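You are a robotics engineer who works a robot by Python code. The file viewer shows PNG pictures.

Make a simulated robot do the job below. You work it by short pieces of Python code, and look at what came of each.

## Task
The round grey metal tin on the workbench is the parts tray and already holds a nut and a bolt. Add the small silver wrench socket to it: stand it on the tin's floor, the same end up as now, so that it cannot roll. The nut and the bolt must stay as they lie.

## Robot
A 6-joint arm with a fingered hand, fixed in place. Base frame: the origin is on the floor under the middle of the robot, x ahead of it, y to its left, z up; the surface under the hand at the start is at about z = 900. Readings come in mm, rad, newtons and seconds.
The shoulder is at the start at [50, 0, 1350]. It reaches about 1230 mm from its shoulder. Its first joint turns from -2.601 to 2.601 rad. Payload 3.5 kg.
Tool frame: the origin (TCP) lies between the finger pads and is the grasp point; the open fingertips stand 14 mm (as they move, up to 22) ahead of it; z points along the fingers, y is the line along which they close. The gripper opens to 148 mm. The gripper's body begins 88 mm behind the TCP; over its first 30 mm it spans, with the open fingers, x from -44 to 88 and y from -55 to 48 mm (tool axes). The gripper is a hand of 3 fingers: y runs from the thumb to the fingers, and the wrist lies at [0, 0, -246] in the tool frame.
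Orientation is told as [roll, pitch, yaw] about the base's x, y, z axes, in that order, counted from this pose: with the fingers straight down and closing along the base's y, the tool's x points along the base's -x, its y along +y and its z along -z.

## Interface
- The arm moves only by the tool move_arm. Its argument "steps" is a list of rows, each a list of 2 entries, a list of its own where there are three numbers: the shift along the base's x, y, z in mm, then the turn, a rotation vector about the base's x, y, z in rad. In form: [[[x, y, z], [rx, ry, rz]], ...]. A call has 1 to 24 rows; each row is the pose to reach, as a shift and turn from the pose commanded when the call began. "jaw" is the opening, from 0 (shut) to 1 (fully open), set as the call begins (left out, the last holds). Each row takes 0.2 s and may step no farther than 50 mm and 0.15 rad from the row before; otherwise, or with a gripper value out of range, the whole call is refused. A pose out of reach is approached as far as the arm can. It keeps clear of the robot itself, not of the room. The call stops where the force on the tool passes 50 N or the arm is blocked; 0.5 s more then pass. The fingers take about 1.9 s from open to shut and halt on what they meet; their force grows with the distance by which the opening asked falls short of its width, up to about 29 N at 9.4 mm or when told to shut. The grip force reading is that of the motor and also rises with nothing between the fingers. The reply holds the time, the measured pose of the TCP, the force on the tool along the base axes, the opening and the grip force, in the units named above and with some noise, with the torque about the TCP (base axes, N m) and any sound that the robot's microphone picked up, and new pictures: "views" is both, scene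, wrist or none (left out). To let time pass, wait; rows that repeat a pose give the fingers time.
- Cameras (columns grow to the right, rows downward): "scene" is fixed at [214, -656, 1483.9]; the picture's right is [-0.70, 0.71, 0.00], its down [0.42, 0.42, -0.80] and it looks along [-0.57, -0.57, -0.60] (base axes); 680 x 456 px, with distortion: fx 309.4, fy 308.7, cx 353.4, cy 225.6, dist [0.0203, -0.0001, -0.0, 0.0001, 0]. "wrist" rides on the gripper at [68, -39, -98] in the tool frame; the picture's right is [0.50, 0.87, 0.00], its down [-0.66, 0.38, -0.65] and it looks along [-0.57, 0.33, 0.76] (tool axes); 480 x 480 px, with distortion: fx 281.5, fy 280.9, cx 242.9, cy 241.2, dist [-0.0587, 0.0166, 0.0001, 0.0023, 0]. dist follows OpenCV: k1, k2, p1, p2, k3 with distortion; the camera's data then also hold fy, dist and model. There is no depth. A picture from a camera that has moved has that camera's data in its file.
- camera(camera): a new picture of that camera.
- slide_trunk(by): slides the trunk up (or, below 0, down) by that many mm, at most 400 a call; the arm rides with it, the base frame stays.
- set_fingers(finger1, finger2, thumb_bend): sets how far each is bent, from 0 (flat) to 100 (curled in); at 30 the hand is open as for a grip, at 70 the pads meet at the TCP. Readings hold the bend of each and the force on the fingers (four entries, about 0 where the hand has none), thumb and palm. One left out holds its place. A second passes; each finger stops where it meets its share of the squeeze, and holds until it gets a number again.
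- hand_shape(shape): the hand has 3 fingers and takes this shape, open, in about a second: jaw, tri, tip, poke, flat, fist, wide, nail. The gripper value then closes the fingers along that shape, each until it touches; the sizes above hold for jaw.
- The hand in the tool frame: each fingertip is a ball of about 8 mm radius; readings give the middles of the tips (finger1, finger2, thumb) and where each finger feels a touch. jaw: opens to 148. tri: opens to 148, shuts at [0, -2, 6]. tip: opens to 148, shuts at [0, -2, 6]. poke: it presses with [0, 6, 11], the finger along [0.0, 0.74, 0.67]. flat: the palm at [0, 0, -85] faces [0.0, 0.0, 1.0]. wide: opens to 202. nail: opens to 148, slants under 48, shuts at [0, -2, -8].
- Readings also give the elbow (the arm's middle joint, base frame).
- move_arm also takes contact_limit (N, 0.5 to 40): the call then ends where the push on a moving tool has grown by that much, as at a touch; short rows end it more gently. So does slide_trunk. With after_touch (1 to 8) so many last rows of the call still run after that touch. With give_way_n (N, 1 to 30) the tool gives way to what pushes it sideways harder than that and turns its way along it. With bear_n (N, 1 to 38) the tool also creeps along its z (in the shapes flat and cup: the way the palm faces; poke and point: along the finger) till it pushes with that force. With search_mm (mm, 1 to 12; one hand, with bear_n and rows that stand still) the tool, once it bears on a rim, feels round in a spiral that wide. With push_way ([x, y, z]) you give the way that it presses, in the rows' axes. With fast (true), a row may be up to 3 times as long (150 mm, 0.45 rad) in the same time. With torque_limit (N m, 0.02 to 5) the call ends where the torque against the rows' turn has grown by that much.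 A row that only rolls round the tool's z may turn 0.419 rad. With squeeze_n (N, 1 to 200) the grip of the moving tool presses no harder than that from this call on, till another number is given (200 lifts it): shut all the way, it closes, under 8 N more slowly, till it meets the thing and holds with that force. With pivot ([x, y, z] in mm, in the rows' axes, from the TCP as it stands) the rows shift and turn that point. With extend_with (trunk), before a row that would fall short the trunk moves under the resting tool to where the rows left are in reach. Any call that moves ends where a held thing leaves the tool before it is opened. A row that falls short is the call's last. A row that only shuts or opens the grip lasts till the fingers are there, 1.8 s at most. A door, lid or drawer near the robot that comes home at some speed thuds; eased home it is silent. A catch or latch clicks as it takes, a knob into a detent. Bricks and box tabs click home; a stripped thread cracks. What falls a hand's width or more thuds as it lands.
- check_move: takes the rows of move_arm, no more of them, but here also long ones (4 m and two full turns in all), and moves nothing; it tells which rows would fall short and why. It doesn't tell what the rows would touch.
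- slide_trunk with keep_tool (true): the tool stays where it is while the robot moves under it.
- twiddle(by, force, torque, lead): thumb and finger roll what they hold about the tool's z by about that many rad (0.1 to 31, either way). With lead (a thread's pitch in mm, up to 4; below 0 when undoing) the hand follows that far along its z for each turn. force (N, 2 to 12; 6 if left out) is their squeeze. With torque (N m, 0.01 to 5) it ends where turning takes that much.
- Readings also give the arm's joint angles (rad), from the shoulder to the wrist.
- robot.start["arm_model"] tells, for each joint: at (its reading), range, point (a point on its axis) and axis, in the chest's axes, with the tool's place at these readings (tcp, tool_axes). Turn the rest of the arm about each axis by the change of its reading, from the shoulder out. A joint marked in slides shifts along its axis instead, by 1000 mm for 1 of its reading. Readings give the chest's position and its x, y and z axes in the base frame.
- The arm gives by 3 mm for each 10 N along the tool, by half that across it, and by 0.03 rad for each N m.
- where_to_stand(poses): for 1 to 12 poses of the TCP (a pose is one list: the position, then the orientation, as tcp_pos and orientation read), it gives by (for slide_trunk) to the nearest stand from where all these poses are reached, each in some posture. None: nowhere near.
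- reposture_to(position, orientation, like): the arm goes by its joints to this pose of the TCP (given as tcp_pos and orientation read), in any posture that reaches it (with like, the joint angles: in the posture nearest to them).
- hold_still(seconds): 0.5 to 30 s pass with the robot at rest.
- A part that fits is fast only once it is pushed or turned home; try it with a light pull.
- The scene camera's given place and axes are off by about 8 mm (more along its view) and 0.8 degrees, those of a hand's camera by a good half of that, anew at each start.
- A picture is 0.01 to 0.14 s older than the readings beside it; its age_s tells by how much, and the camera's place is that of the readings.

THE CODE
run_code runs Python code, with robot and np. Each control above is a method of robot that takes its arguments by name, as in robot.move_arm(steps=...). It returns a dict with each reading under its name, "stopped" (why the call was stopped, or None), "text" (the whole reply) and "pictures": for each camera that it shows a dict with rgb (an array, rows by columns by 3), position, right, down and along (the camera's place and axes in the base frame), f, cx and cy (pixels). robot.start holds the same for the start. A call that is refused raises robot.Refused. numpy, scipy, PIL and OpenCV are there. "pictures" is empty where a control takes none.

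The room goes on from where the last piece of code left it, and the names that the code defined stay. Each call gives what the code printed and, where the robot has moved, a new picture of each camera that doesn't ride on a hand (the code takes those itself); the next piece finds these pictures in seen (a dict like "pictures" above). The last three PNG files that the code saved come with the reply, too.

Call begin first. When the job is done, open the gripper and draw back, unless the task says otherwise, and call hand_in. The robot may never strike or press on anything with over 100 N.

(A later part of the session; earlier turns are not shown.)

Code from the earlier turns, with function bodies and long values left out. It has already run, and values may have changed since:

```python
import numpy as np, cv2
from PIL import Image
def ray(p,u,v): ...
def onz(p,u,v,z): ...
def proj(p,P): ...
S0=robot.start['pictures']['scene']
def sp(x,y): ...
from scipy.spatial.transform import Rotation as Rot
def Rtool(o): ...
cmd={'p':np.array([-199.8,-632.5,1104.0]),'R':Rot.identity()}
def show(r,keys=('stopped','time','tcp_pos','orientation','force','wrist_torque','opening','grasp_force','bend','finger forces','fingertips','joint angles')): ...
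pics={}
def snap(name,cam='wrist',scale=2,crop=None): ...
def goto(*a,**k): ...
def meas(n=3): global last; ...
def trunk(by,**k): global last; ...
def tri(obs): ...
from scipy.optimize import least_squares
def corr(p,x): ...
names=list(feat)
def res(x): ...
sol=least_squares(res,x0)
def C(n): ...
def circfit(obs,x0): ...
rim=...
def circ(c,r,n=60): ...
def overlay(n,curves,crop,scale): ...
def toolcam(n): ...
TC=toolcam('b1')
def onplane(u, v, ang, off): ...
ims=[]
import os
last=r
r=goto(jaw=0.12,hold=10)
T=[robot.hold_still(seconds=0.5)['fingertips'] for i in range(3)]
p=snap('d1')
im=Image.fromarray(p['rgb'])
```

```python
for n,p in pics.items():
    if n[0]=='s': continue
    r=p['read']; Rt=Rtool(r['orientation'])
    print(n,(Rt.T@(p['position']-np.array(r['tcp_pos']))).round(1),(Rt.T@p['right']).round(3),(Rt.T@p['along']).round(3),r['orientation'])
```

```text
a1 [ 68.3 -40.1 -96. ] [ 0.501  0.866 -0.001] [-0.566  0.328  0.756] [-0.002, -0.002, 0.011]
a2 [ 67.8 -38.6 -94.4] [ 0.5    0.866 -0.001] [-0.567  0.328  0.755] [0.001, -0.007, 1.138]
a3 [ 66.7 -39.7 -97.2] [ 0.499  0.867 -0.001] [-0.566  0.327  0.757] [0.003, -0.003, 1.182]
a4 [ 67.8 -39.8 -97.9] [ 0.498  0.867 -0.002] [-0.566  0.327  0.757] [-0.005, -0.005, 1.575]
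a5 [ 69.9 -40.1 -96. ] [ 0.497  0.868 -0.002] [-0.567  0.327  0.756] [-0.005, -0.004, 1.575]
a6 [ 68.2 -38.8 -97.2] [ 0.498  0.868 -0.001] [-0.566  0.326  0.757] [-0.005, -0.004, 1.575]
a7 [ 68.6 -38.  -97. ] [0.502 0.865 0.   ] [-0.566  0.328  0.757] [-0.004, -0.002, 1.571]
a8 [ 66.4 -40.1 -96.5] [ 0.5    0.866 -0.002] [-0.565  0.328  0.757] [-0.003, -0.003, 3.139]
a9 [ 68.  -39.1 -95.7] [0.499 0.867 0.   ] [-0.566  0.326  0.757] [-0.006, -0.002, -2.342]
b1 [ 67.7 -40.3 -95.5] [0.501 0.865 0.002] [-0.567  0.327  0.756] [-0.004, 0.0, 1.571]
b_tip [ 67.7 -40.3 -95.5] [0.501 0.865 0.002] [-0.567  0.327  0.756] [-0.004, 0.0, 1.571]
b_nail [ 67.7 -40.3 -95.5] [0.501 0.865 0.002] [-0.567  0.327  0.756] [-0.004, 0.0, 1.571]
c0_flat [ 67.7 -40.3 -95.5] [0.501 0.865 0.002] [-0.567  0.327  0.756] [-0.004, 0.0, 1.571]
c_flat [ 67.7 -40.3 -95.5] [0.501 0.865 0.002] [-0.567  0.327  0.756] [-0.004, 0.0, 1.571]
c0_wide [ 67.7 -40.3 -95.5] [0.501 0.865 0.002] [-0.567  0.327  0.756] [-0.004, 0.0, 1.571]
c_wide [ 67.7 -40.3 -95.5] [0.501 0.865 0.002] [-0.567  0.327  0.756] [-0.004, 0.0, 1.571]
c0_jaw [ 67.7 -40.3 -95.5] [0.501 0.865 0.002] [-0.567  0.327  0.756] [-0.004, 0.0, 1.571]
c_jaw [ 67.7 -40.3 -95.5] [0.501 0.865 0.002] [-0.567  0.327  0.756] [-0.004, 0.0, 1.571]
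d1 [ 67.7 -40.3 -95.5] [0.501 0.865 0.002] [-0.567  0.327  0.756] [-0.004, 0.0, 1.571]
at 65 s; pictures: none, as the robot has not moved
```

```python
for n in ['a1','a2','a3','a4','a5','a6','a7','a8','a9','b1']:
    p=pics[n]; r=p['read']; print(n,p['position'],r['tcp_pos'],r['chest position'], round(p['position'][2]-r['chest position'][2],1))
al=np.array([-0.5663,0.3272,0.7565]); ri=np.array([0.5,0.866,0]); dn=np.cross(al,ri)
T0=dict(pics['b1']); T0.update(position=np.array([68,-39.3,-97.]),right=ri,down=dn,along=al)
sym=np.array([np.cos(-np.pi/6),np.sin(-np.pi/6),0])
def handres(x):
    q=corr(T0,x); o=[]
    o.append((proj(q,sym*8+[0,0,6])[0,0]-245.9)/0.4)
    o.append((proj(q,sym*25+[0,0,-42])[0,0]-245.1)/0.6)
    o.append((proj(q,-sym*82+[0,0,6])[0,0]-245.8)/0.4)
    o.append((proj(q,-sym*42+[0,0,-85])[0,0]-248.0)/0.8)
    a=proj(q,[[0,-82,6],[71,41,6],[0.6,-16.5,5.8],[13.8,8,5.8],[-13.9,7.9,5.8],[-71,41,6]])
    t=np.array([[42,145],[452,143],[208,215],[283.5,214.5],[245.8,262],[245.8,331]])
    print_=(a-t)
    o+=list(print_.ravel()/2.5)
    return np.array(o),print_
def res2(x): return np.concatenate([res(x),handres(x[:6])[0]])
sol2=least_squares(res2,sol.x); xc=sol2.x[:6]
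cov=np.linalg.inv(sol2.jac.T@sol2.jac); sd=np.sqrt(np.diag(cov))
print(xc.round(4),sd[:6].round(4)); print(handres(xc)[0][:4].round(1),handres(xc)[1].round(1))
for i,n in enumerate(names): print(n,sol2.x[6+3*i:9+3*i].round(1),sd[6+3*i:9+3*i].round(1))
print(np.sqrt(np.mean(res(sol2.x)**2)))
print(circfit(rim,[60,-965,960,55]))
TC=corr(T0,xc); print(TC['position'])
def L(x,y): return (2*(40+x/6),2*(170+y/6))
def Rr(x,y): return (2*(240+x/6),2*(170+y/6))
for off in (8,9.5,11):
    print(off,'T disc',[onplane(*L(*a),-np.pi/2,off) for a in [(378,495),(168,480),(230,378),(350,347),(480,378),(583,520)]],'dist',[onplane(*L(*a),-np.pi/2,off-1) for a in [(900,307),(770,280),(830,222),(1015,350)]])
    print(off,'F disc',[onplane(*Rr(*a),np.pi/6,off) for a in [(885,505),(1093,485),(1040,385),(915,352),(790,378),(677,520)]],'dist',[onplane(*Rr(*a),np.pi/6,off-1) for a in [(447,232),(578,205),(520,150),(328,285)]])
```

```text
a1 [-112.2 -844.1 1200.2] [-44.2, -803.4, 1104.3] [-0.3, 0.3, 1349.3] -149.1
a2 [   9.2 -923.1 1199.1] [2.8, -844.7, 1105.2] [-0.3, 0.2, 1349.3] -150.2
a3 [  15.7 -927.5 1200.1] [4.1, -850.4, 1103.2] [-0.4, 0.2, 1349.3] -149.2
a4 [  69.6 -998.5 1201.1] [30.0, -930.4, 1103.3] [-0.3, 0.2, 1349.3] -148.2
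a5 [   83.9 -1043.6  1199.8] [44.0, -973.5, 1103.9] [-0.3, 0.2, 1349.3] -149.5
a6 [   82.8 -1043.   1141.1] [44.2, -974.6, 1044.0] [-0.6, -0.5, 1289.8] -148.7
a7 [  69.  -993.9 1141.7] [31.4, -925.1, 1044.7] [-0.6, -0.5, 1290.0] -148.3
a8 [ 107.3 -862.  1142. ] [40.5, -901.6, 1045.6] [-0.6, -0.5, 1290.0] -148.0
a9 [  41.1 -787.9 1140.5] [21.2, -863.7, 1044.7] [-0.6, -0.4, 1290.0] -149.5
b1 [  50.1 -928.1 1141.3] [10.2, -860.4, 1045.6] [-0.6, -0.4, 1290.0] -148.7
[-1.5300e-01 -5.0726e+00  4.9085e+00 -2.8000e-03 -8.2000e-03  3.5000e-03] [0.19   0.5517 0.6867 0.0024 0.0012 0.0015]
[-0.8  1.6  0.2 -0.7] [[ 6.7  2.3]
 [-5.9  1.4]
 [ 4.4  3.3]
 [-5.2  5.1]
 [-0.4 -2.1]
 [ 0.1  2.1]]
sock [  10.9 -860.1  924.7] [0.3 0.3 1. ]
nut [  36.4 -992.2  907.9] [0.3 0.4 1.1]
scrA [ -99.3 -924.4  908.5] [0.6 0.4 1.2]
scrB [  -44.6 -1021.1   908.8] [0.6 0.5 1.3]
spike [ -99.2 -989.3 1034.1] [0.7 0.6 1. ]
stampc [  74.4 -794.3  911.4] [0.4 1.2 1.8]
0.9780504588833077
(array([  56.5, -963.6,  956.6,   53.8]), array([ 0.2,  0.2,  1. , -1.5, -0.5,  0.4, -0.7,  0.7,  0.3,  0.6,  0.6,
        0.9, -0.2,  1. , -0.4, -0. ,  1.2, -1.7, -1.2,  0.8, -1.9,  0.2]))
[ 68.46696436 -39.74514049 -89.9691561 ]
8 T disc [(np.float64(47.2), np.float64(-38.2)), (np.float64(54.6), np.float64(-41.2)), (np.float64(54.9), np.float64(-34.9)), (np.float64(51.4), np.float64(-30.5)), (np.float64(45.7), np.float64(-29.3)), (np.float64(39.0), np.float64(-35.5))] dist [(np.float64(26.9), np.float64(-10.3)), (np.float64(34.5), np.float64(-12.7)), (np.float64(32.3), np.float64(-5.3)), (np.float64(19.5), np.float64(-9.7))]
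8 F disc [(np.float64(46.1), np.float64(-38.5)), (np.float64(53.3), np.float64(-41.2)), (np.float64(53.9), np.float64(-35.2)), (np.float64(50.4), np.float64(-30.8)), (np.float64(45.2), np.float64(-29.4)), (np.float64(38.1), np.float64(-35.2))] dist [(np.float64(32.3), np.float64(-6.7)), (np.float64(39.7), np.float64(-9.4)), (np.float64(37.9), np.float64(-2.1)), (np.float64(24.6), np.float64(-6.8))]
9.5 T disc [(np.float64(47.0), np.float64(-39.5)), (np.float64(54.2), np.float64(-42.4)), (np.float64(54.5), np.float64(-36.2)), (np.float64(51.1), np.float64(-32.0)), (np.float64(45.6), np.float64(-30.9)), (np.float64(39.0), np.float64(-36.8))] dist [(np.float64(27.2), np.float64(-12.2)), (np.float64(34.6), np.float64(-14.6)), (np.float64(32.5), np.float64(-7.3)), (np.float64(20.0), np.float64(-11.7))]
9.5 F disc [(np.float64(45.9), np.float64(-39.8)), (np.float64(53.0), np.float64(-42.4)), (np.float64(53.5), np.float64(-36.6)), (np.float64(50.1), np.float64(-32.2)), (np.float64(45.0), np.float64(-30.9)), (np.float64(38.1), np.float64(-36.6))] dist [(np.float64(32.5), np.float64(-8.8)), (np.float64(39.7), np.float64(-11.4)), (np.float64(37.9), np.float64(-4.2)), (np.float64(25.0), np.float64(-8.8))]
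11 T disc [(np.float64(46.8), np.float64(-40.8)), (np.float64(53.9), np.float64(-43.6)), (np.float64(54.1), np.float64(-37.6)), (np.float64(50.8), np.float64(-33.5)), (np.float64(45.4), np.float64(-32.4)), (np.float64(39.0), np.float64(-38.2))] dist [(np.float64(27.5), np.float64(-14.2)), (np.float64(34.8), np.float64(-16.5)), (np.float64(32.7), np.float64(-9.4)), (np.float64(20.5), np.float64(-13.6))]
11 F disc [(np.float64(45.8), np.float64(-41.1)), (np.float64(52.7), np.float64(-43.6)), (np.float64(53.2), np.float64(-37.9)), (np.float64(49.8), np.float64(-33.7)), (np.float64(44.9), np.float64(-32.4)), (np.float64(38.1), np.float64(-37.9))] dist [(np.float64(32.6), np.float64(-10.8)), (np.float64(39.6), np.float64(-13.3)), (np.float64(38.0), np.float64(-6.4)), (np.float64(25.3), np.float64(-10.8))]
at 65 s; pictures: none, as the robot has not moved
```

```python
r=goto(jaw=0.3,hold=8); show(r,('opening','fingertips','tcp_pos'))
r=trunk(-90); show(r)
p=snap('e1')
snap('s3','scene',6,(250,270,420,430))
```

```text
{'opening': 43.6, 'fingertips': [[25.8, 15.8, 6.3], [-26.3, 15.0, 6.5], [-0.1, -29.6, 5.7]], 'tcp_pos': [10.2, -860.4, 1045.6]}
{'stopped': None, 'time': 69.2, 'tcp_pos': [10.6, -860.0, 953.5], 'orientation': [-0.004, 0.0, 1.571], 'force': [0.0, -0.7, -0.5], 'wrist_torque': [-0.03, -0.02, 0.02], 'opening': 43.6, 'grasp_force': 0.0, 'bend': [58.0, 58.0, 58.0], 'finger forces': [0.2, 0.1, 0.0, 0.0, 0.1, 0.1], 'fingertips': [[25.8, 15.8, 6.3], [-26.3, 15.0, 6.5], [-0.1, -29.6, 5.7]], 'joint angles': [1.618, 0.0, 0.202, 0.218, 0.005, -1.573, 1.522]}
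at 69 s; pictures: scene, e1.png, s3.png
```

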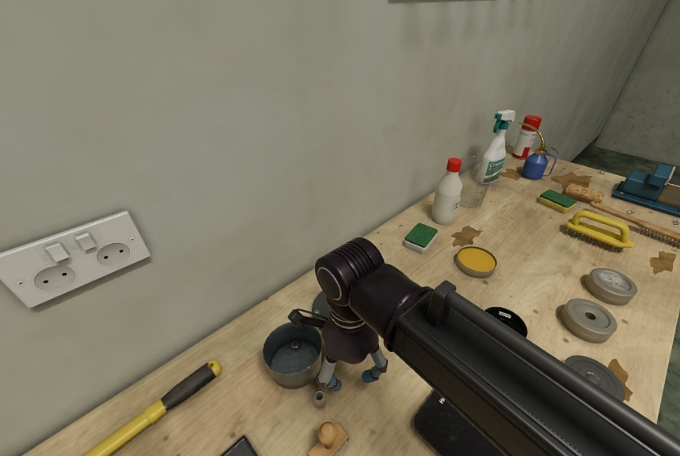

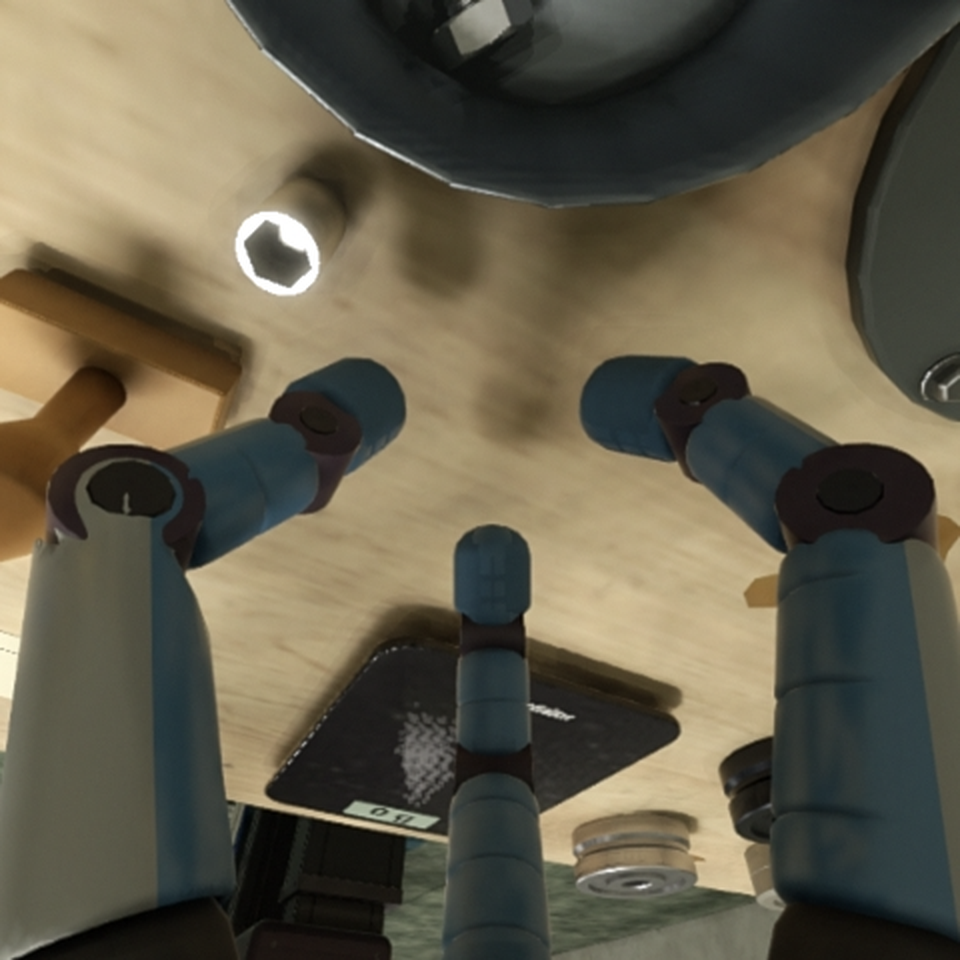

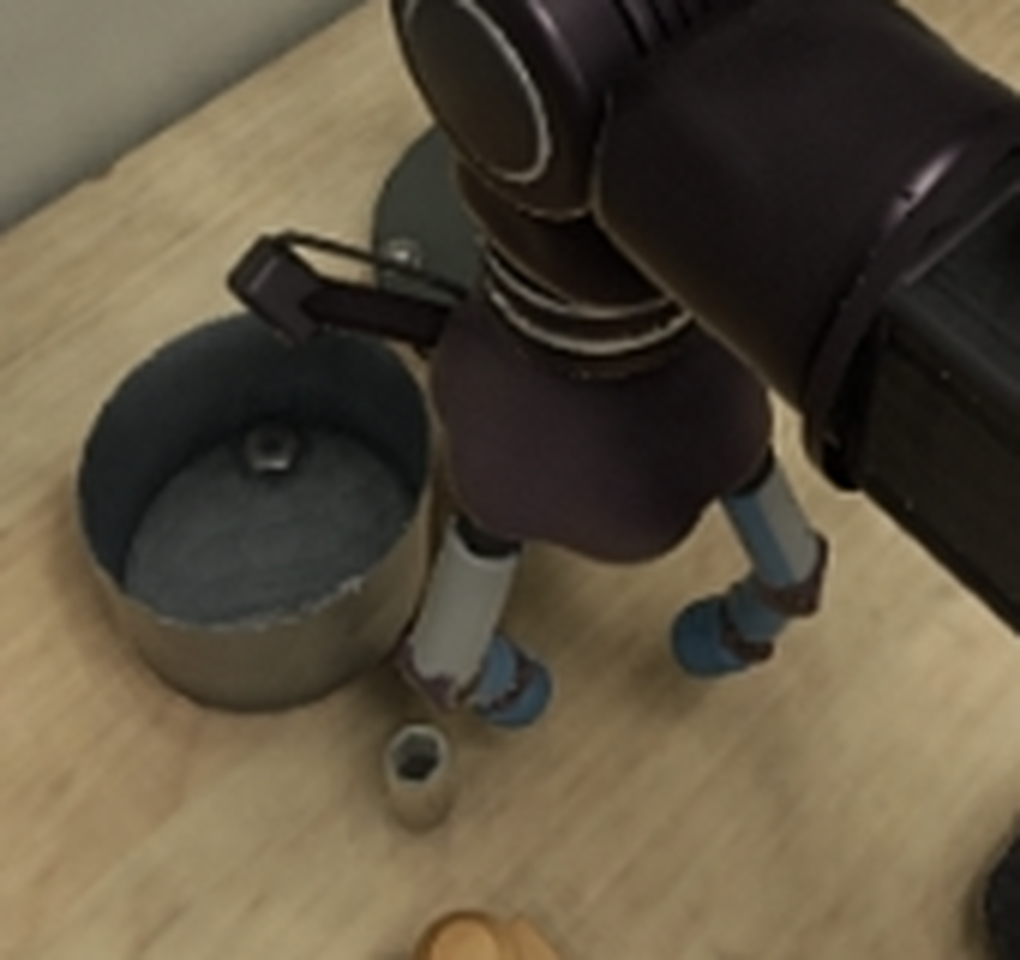

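```python
print(onz(C('e1'),277/2-.25,253/2-.25,925.5))
r=robot.hold_still(seconds=2); last=r; print(r['text'])
snap('e2'); snap('s4','scene',6,(250,270,420,430))
d=np.abs(pics['e1']['rgb'].astype(int)-pics['e2']['rgb']).max(2); print((d>40).sum())
a=S0['rgb'][290:456,230:420]; b=pics['s4']['rgb'][290:456,230:420]
Image.fromarray(np.hstack([a,b])).resize((380*4,166*4),Image.BICUBIC).save('o.png')
```

```text
[  69.36831825 -873.0412489   925.5       ]
time: 71.2
tcp_pos: [10.1, -860.4, 953.5]
orientation: [-0.004, 0.0, 1.571]
force: [0.5, -0.2, -0.4]
mean force: [0.0, -0.01, -0.02]
wrist_torque: [0.01, -0.03, 0.01]
opening: 43.6
grasp_force: 0.0
shape: tri
bend: [58.0, 58.0, 58.0]
finger forces: [0.0, 0.1, 0.1, 0.0, 0.1, 0.0]
fingertips: [[25.8, 15.8, 6.3], [-26.3, 15.0, 6.5], [-0.1, -29.6, 5.7]]
joint angles: [1.618, 0.0, 0.202, 0.218, 0.005, -1.573, 1.522]
elbow: [14.2, -759.0, 1201.4]
trunk travel left (down, up): [-715.0, 255.0]
chest position: [0.3, -1.2, 1200.4]
chest axes: [[1.0, 0.0, 0.0001], [0.0, 1.0, 0.0001], [-0.0001, -0.0001, 1.0]]
1883
at 71 s; pictures: scene, e2.png, s4.png, o.png
```

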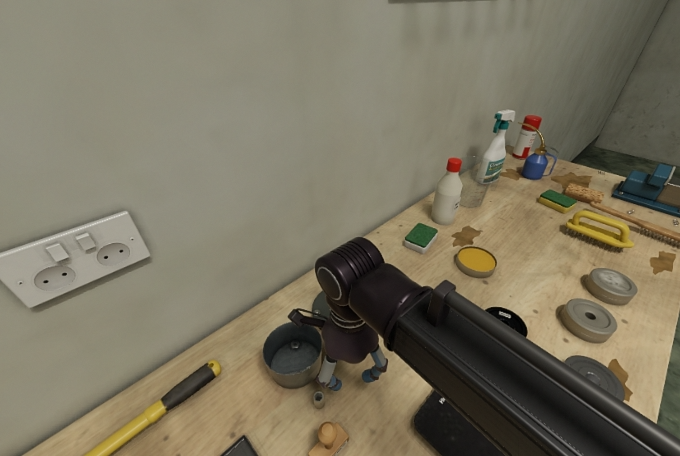

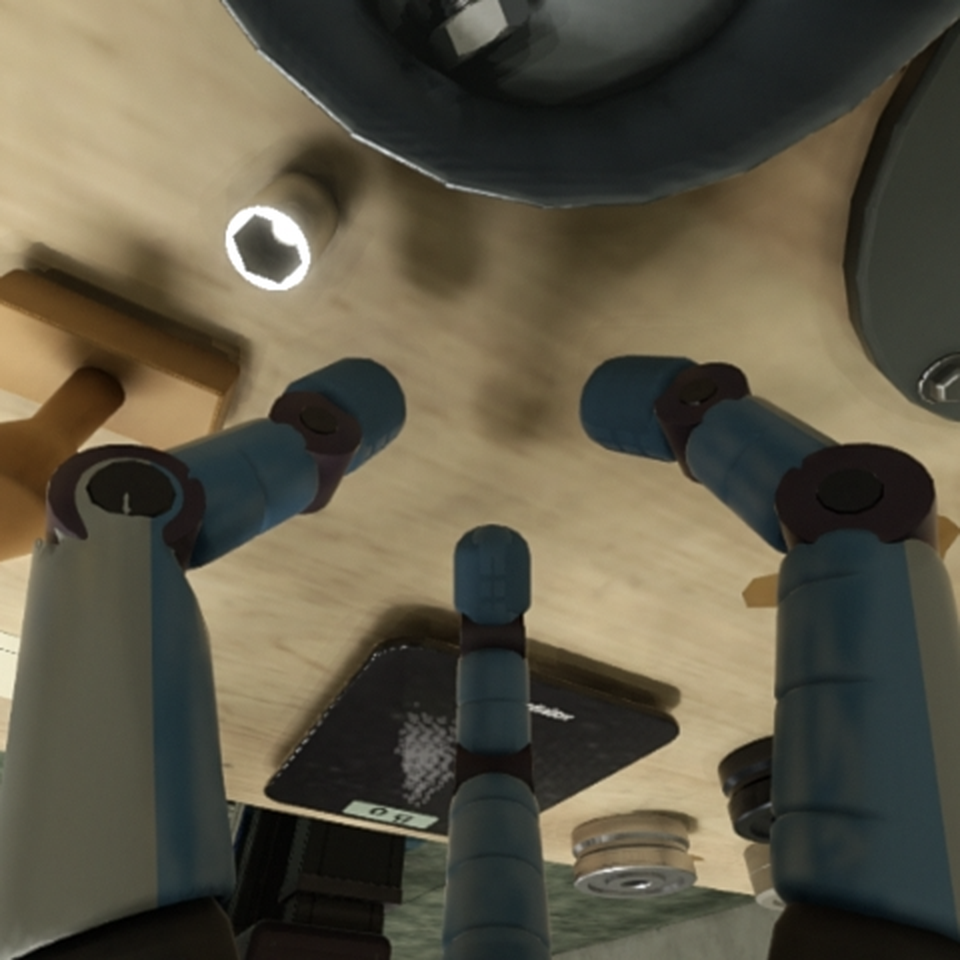

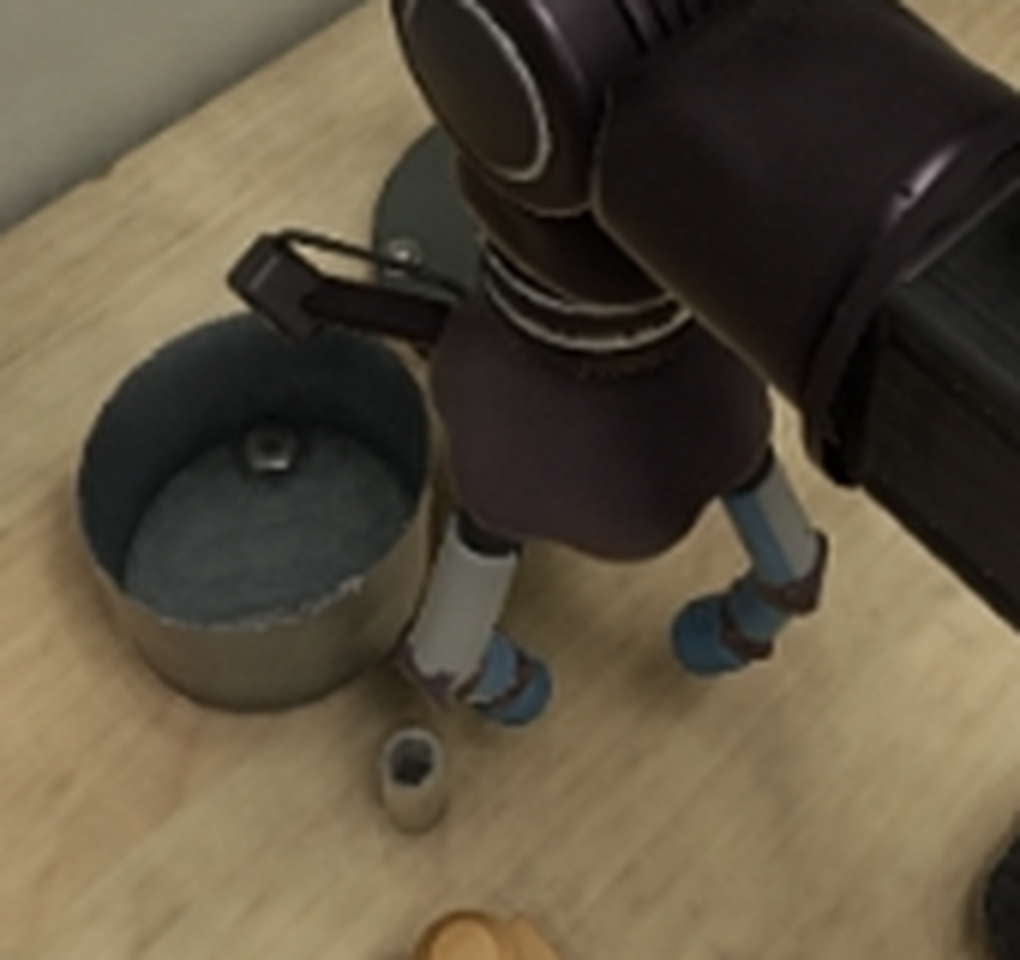

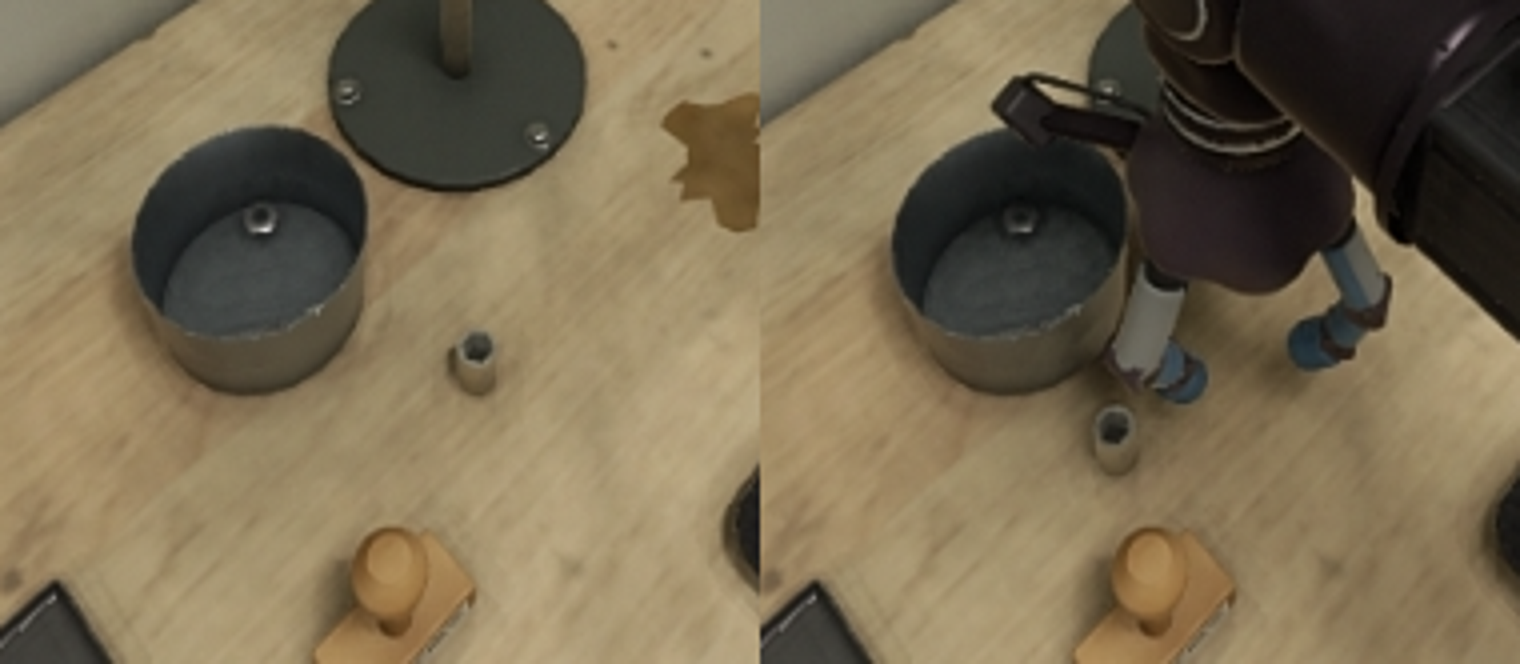

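```python
r=goto(jaw=0.12,hold=8); show(r,('opening','fingertips','tcp_pos','chest position'))
snap('e3'); 
r=trunk(-25); show(r,('tcp_pos','chest position','force'))
r=trunk(-25,contact_limit=2); print(r['text'])
r=robot.hold_still(seconds=1); last=r; show(r,('tcp_pos','chest position','mean force','finger forces','fingertips'))
snap('e4')
```

```text
{'opening': 18.4, 'fingertips': [[15.2, 8.7, 5.7], [-14.4, 7.1, 5.9], [-0.1, -17.2, 6.5]], 'tcp_pos': [10.1, -860.4, 953.5], 'chest position': [0.3, -1.2, 1200.4]}
{'tcp_pos': [10.4, -859.1, 929.4], 'chest position': [0.5, 0.0, 1175.0], 'force': [0.2, -0.2, 0.9]}
STOP time: 76.5
tcp_pos: [10.5, -859.9, 915.4]
orientation: [-0.004, 0.001, 1.571]
force: [-0.1, -0.8, 1.4]
wrist_torque: [-0.02, 0.01, 0.01]
opening: 18.9
grasp_force: 0.1
shape: tri
bend: [66.0, 66.0, 65.0]
finger forces: [1.6, 0.3, 0.0, 0.0, 0.0, 0.0]
fingertips: [[14.0, 8.2, 6.3], [-14.4, 7.1, 5.9], [-0.1, -17.2, 6.5]]
touch: [[12.2, 7.9, 14.9], -, -]
joint angles: [1.618, 0.0, 0.202, 0.218, 0.005, -1.571, 1.522]
elbow: [11.0, -761.2, 1158.7]
trunk travel left (down, up): [-676.0, 294.0]
chest position: [-0.1, 0.2, 1160.5]
chest axes: [[1.0, 0.0, 0.0001], [0.0, 1.0, -0.0001], [-0.0001, 0.0001, 1.0]]
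stopped: the force on the tool changed by as much as was asked; the commanded pose is now the measured one
time: 76.5
tcp_pos: [10.5, -859.9, 915.4]
orientation: [-0.004, 0.001, 1.571]
force: [-0.1, -0.8, 1.4]
wrist_torque: [-0.02, 0.01, 0.01]
opening: 18.9
grasp_force: 0.1
shape: tri
bend: [66.0, 66.0, 65.0]
finger forces: [1.6, 0.3, 0.0, 0.0, 0.0, 0.0]
fingertips: [[14.0, 8.2, 6.3], [-14.4, 7.1, 5.9], [-0.1, -17.2, 6.5]]
touch: [[12.2, 7.9, 14.9], -, -]
joint angles: [1.618, 0.0, 0.202, 0.218, 0.005, -1.571, 1.522]
elbow: [11.0, -761.2, 1158.7]
trunk travel left (down, up): [-676.0, 294.0]
chest position: [-0.1, 0.2, 1160.5]
chest axes: [[1.0, 0.0, 0.0001], [0.0, 1.0, -0.0001], [-0.0001, 0.0001, 1.0]]
stopped: the force on the tool changed by as much as was asked; the commanded pose is now the measured one
{'tcp_pos': [10.5, -859.9, 915.8], 'chest position': [-0.1, 0.3, 1160.8], 'mean force': [-0.58, -0.64, 3.54], 'finger forces': [3.5, 0.5, 0.0, 0.0, 0.1, 0.1], 'fingertips': [[14.0, 8.2, 6.3], [-14.4, 7.1, 5.9], [-0.1, -17.2, 6.5]]}
at 78 s; pictures: scene, e3.png, e4.png
```

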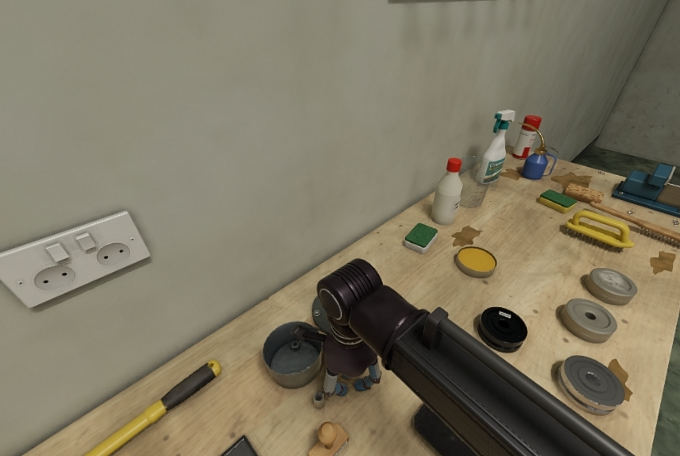

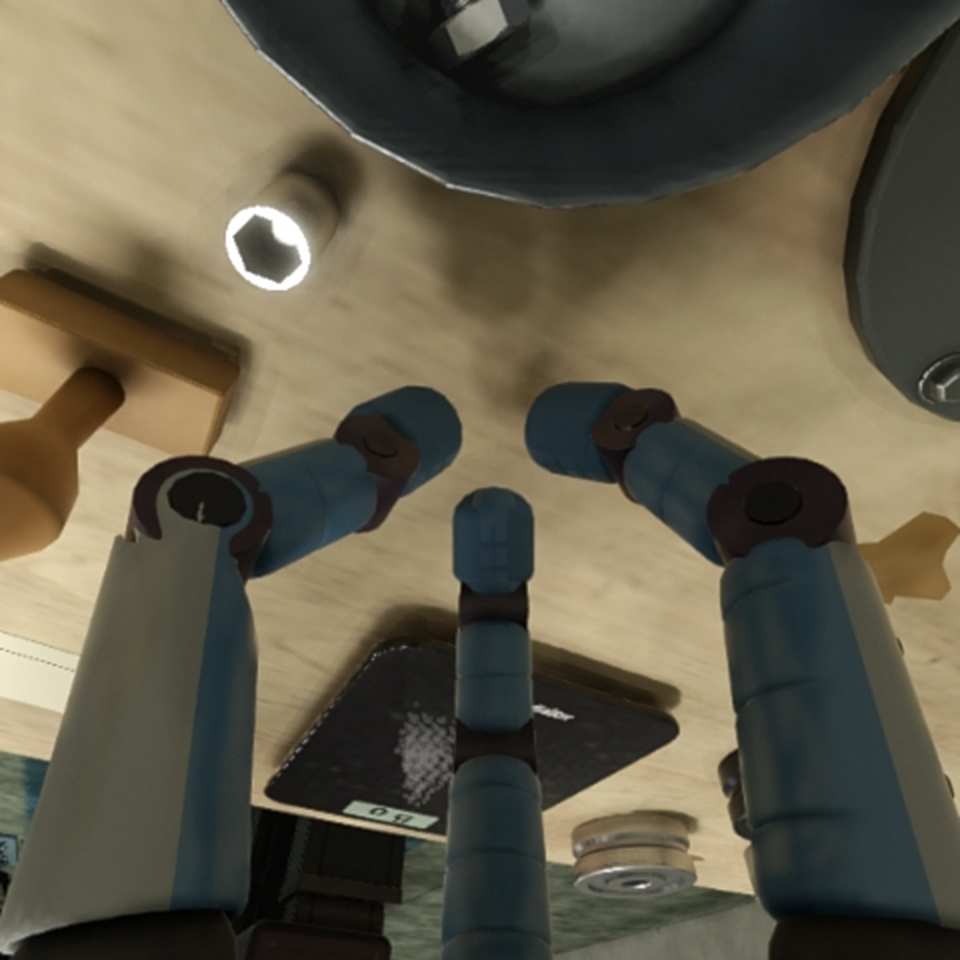

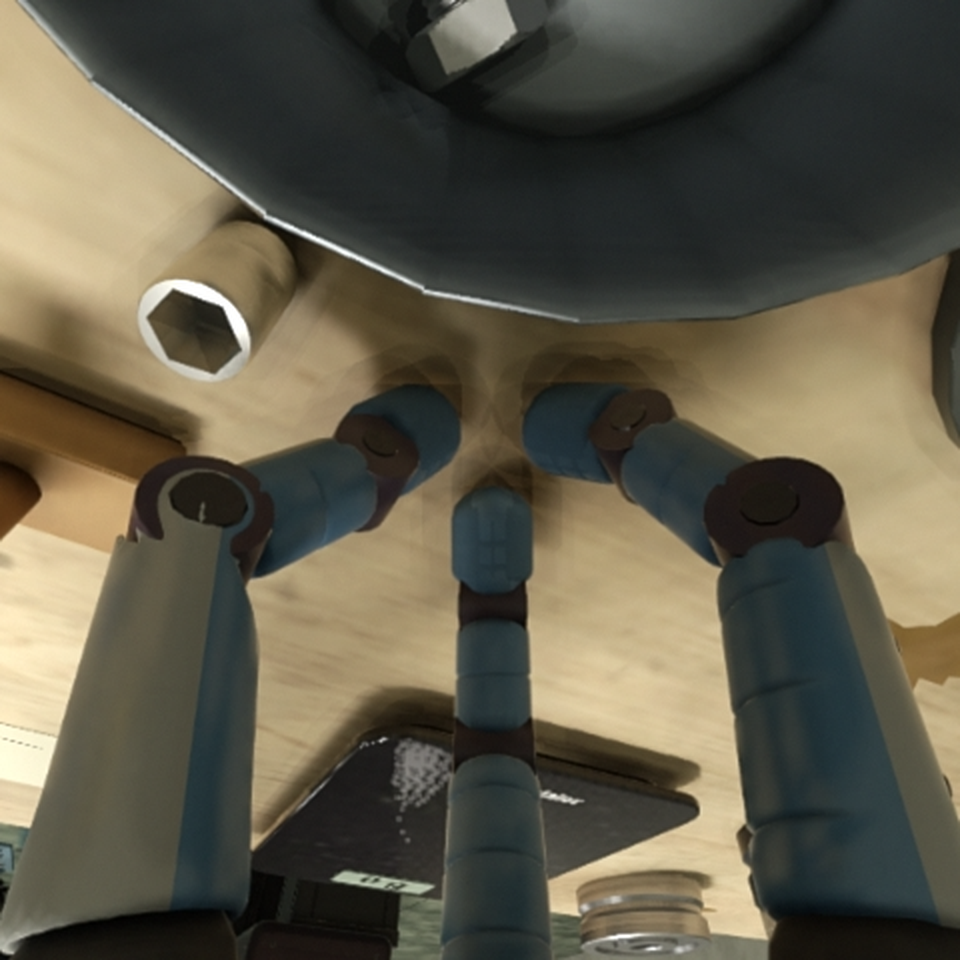

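```python
cmd['p']=np.array([10.5,-859.9,last['chest position'][2]-245.6]); cmd['R']=Rot.from_euler('xyz',[0,0,np.pi/2])
r=trunk(90); show(r,('tcp_pos','chest position','force'))
snap('f1')
xc1=sol.x[:6]; xc2=sol2.x[:6]
def tri2(obs,x=None):
    x=xc if x is None else x
    A=np.zeros((3,3));b=np.zeros(3);rs=[]
    for n,u,v in obs:
        o,d=ray(corr(pics[n],x),u/2-0.25,v/2-0.25); M=np.eye(3)-np.outer(d,d); A+=M;b+=M@o; rs.append((o,M))
    X=np.linalg.solve(A,b)
    return X.round(1),[round(float(np.linalg.norm(M@(X-o))),1) for o,M in rs]
print('knob top',tri2([('a1',343,493),('a2',249,328),('a4',233,402),('a5',243,469),('a6',198,559),('a7',182,479),('a9',787,57),('b1',157,328)]))
k=tri2([('a1',344,480),('a2',255,314),('a4',239,393),('a5',246,463),('a6',205,544),('a7',193,464),('b1',172,311)]);print('knob',k)
print('knob r',np.linalg.norm(k[0]-C('a5')['position'])*27/2/281)
print('sock',tri2([('e3',268,248),('e4',194,330)]),tri2([('e3',268,248),('e4',194,330)],xc1))
```

```text
{'tcp_pos': [12.1, -859.9, 1005.3], 'chest position': [0.3, 0.7, 1251.9], 'force': [1.1, 0.6, 1.2]}
knob top (array([ 105.1, -810.1,  967.9]), [1.2, 3.3, 0.5, 4.6, 0.9, 1.2, 2.6, 2.7])
knob (array([ 105. , -809.9,  958.2]), [2.3, 1.3, 1.0, 1.6, 0.4, 1.0, 1.2])
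knob r 15.953520661977517
sock (array([  70.2, -876.6,  931.6]), [0.5, 0.5]) (array([  72.4, -877.7,  938.7]), [0.7, 0.7])
at 79 s; pictures: scene, f1.png
```

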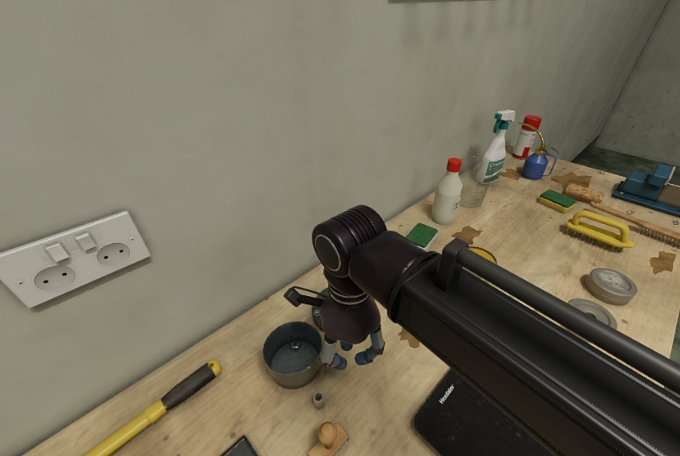

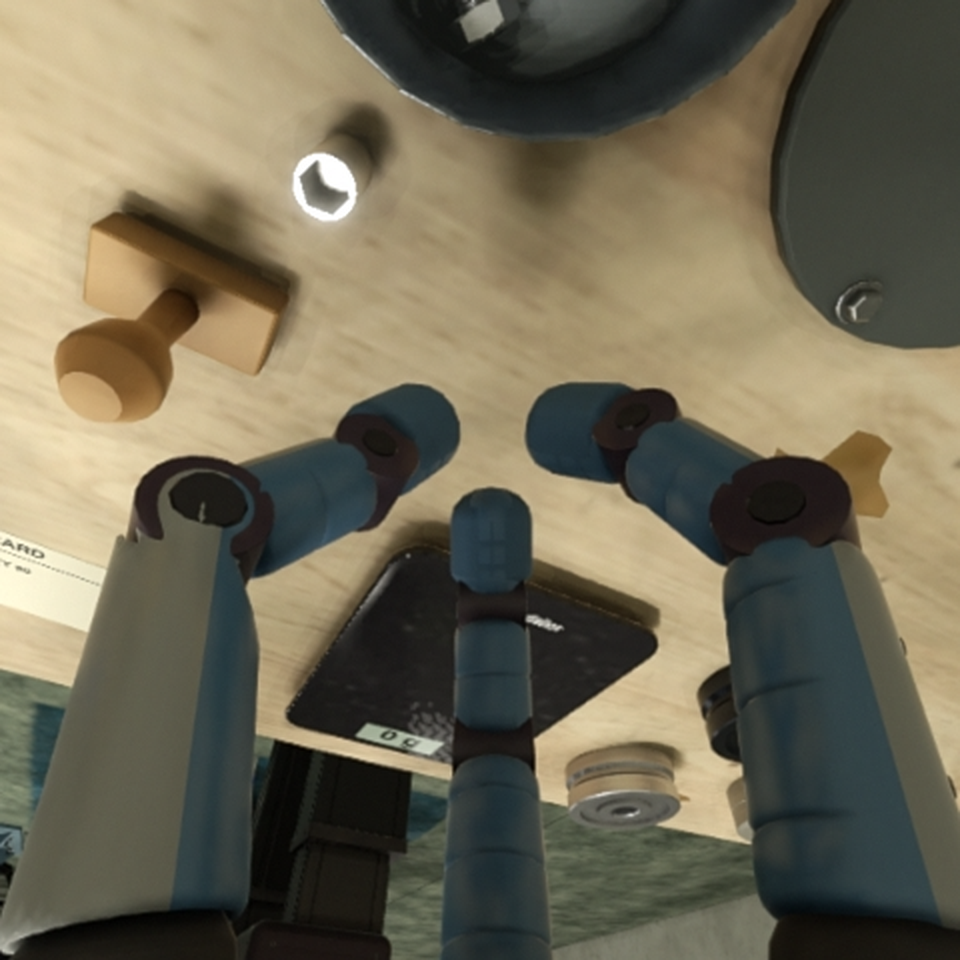

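```python
r=goto([71,-874,cmd['p'][2]],[0,0,0.977+np.pi/2],jaw=0.22,hold=3); show(r)
snap('g1')
r=goto([71,-874,cmd['p'][2]],[0,0,0.977],hold=3); show(r)
snap('g2')
```

```text
{'stopped': None, 'time': 81.7, 'tcp_pos': [70.9, -873.5, 1006.0], 'orientation': [-0.005, -0.003, 2.554], 'force': [0.9, -0.8, 0.2], 'wrist_torque': [0.0, 0.04, -0.01], 'opening': 31.7, 'grasp_force': 0.1, 'bend': [61.0, 61.0, 62.0], 'finger forces': [0.1, 0.0, 0.0, 0.0, 0.0, 0.0], 'fingertips': [[20.6, 11.8, 6.2], [-20.5, 11.9, 5.7], [0.5, -23.5, 5.8]], 'joint angles': [1.546, 0.0, 0.209, 0.225, 0.0, -1.576, 0.613]}
{'stopped': None, 'time': 85.6, 'tcp_pos': [70.9, -873.4, 1006.1], 'orientation': [-0.002, -0.001, 0.977], 'force': [-0.1, 0.9, 0.0], 'wrist_torque': [0.0, 0.0, -0.03], 'opening': 31.7, 'grasp_force': 0.0, 'bend': [61.0, 61.0, 62.0], 'finger forces': [0.1, 0.1, 0.1, 0.0, 0.1, 0.0], 'fingertips': [[20.6, 11.8, 6.2], [-20.5, 11.9, 5.7], [0.5, -23.5, 5.8]], 'joint angles': [1.548, 0.0, 0.209, 0.223, 0.003, -1.567, 2.187]}
at 86 s; pictures: scene, g1.png, g2.png
```

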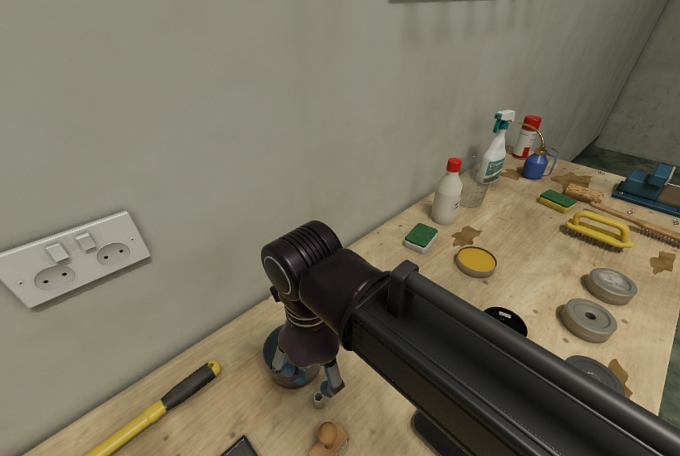

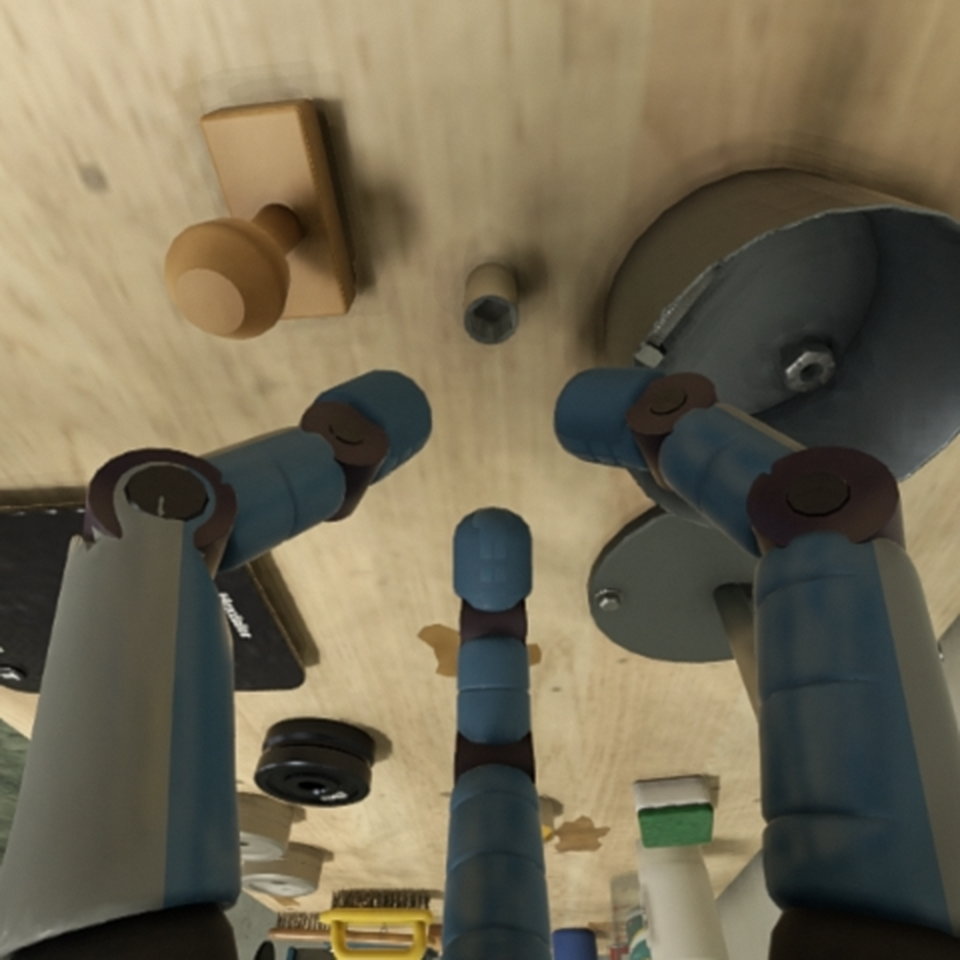

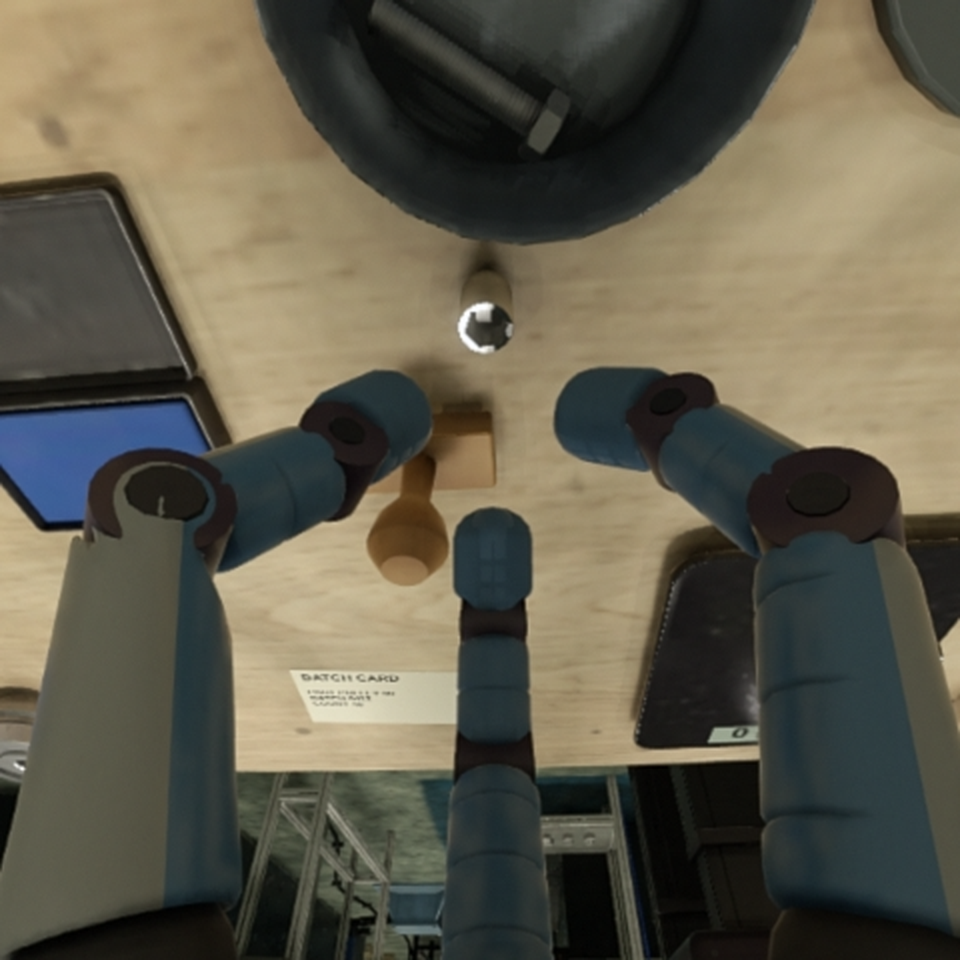

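```python
print(tri2([('g1',491,318),('g2',485.5,327),('f1',324,186),('e3',268,248),('e4',194,330)]))
r=goto([72.7,-874,cmd['p'][2]],[0,0,0.977],hold=2); show(r,('tcp_pos','orientation','chest position'))
r=trunk(-55,contact_limit=3); show(r,('tcp_pos','chest position','force','finger forces','trunk travel left (down, up)'))
snap('g3'); snap('s5','scene',6,(240,290,410,456))
```

```text
(array([  72.1, -871.5,  923.6]), [0.3, 1.3, 0.9, 1.3, 0.7])
{'tcp_pos': [73.1, -871.9, 1005.7], 'orientation': [-0.003, 0.002, 0.98], 'chest position': [0.3, 0.8, 1251.8]}
{'tcp_pos': [72.2, -873.2, 950.8], 'chest position': [-0.7, -1.0, 1195.7], 'force': [0.3, 0.3, 0.0], 'finger forces': [0.0, 0.0, 0.0, 0.1, 0.0, 0.1], 'trunk travel left (down, up)': [-711.0, 259.0]}
at 90 s; pictures: scene, g3.png, s5.png
```

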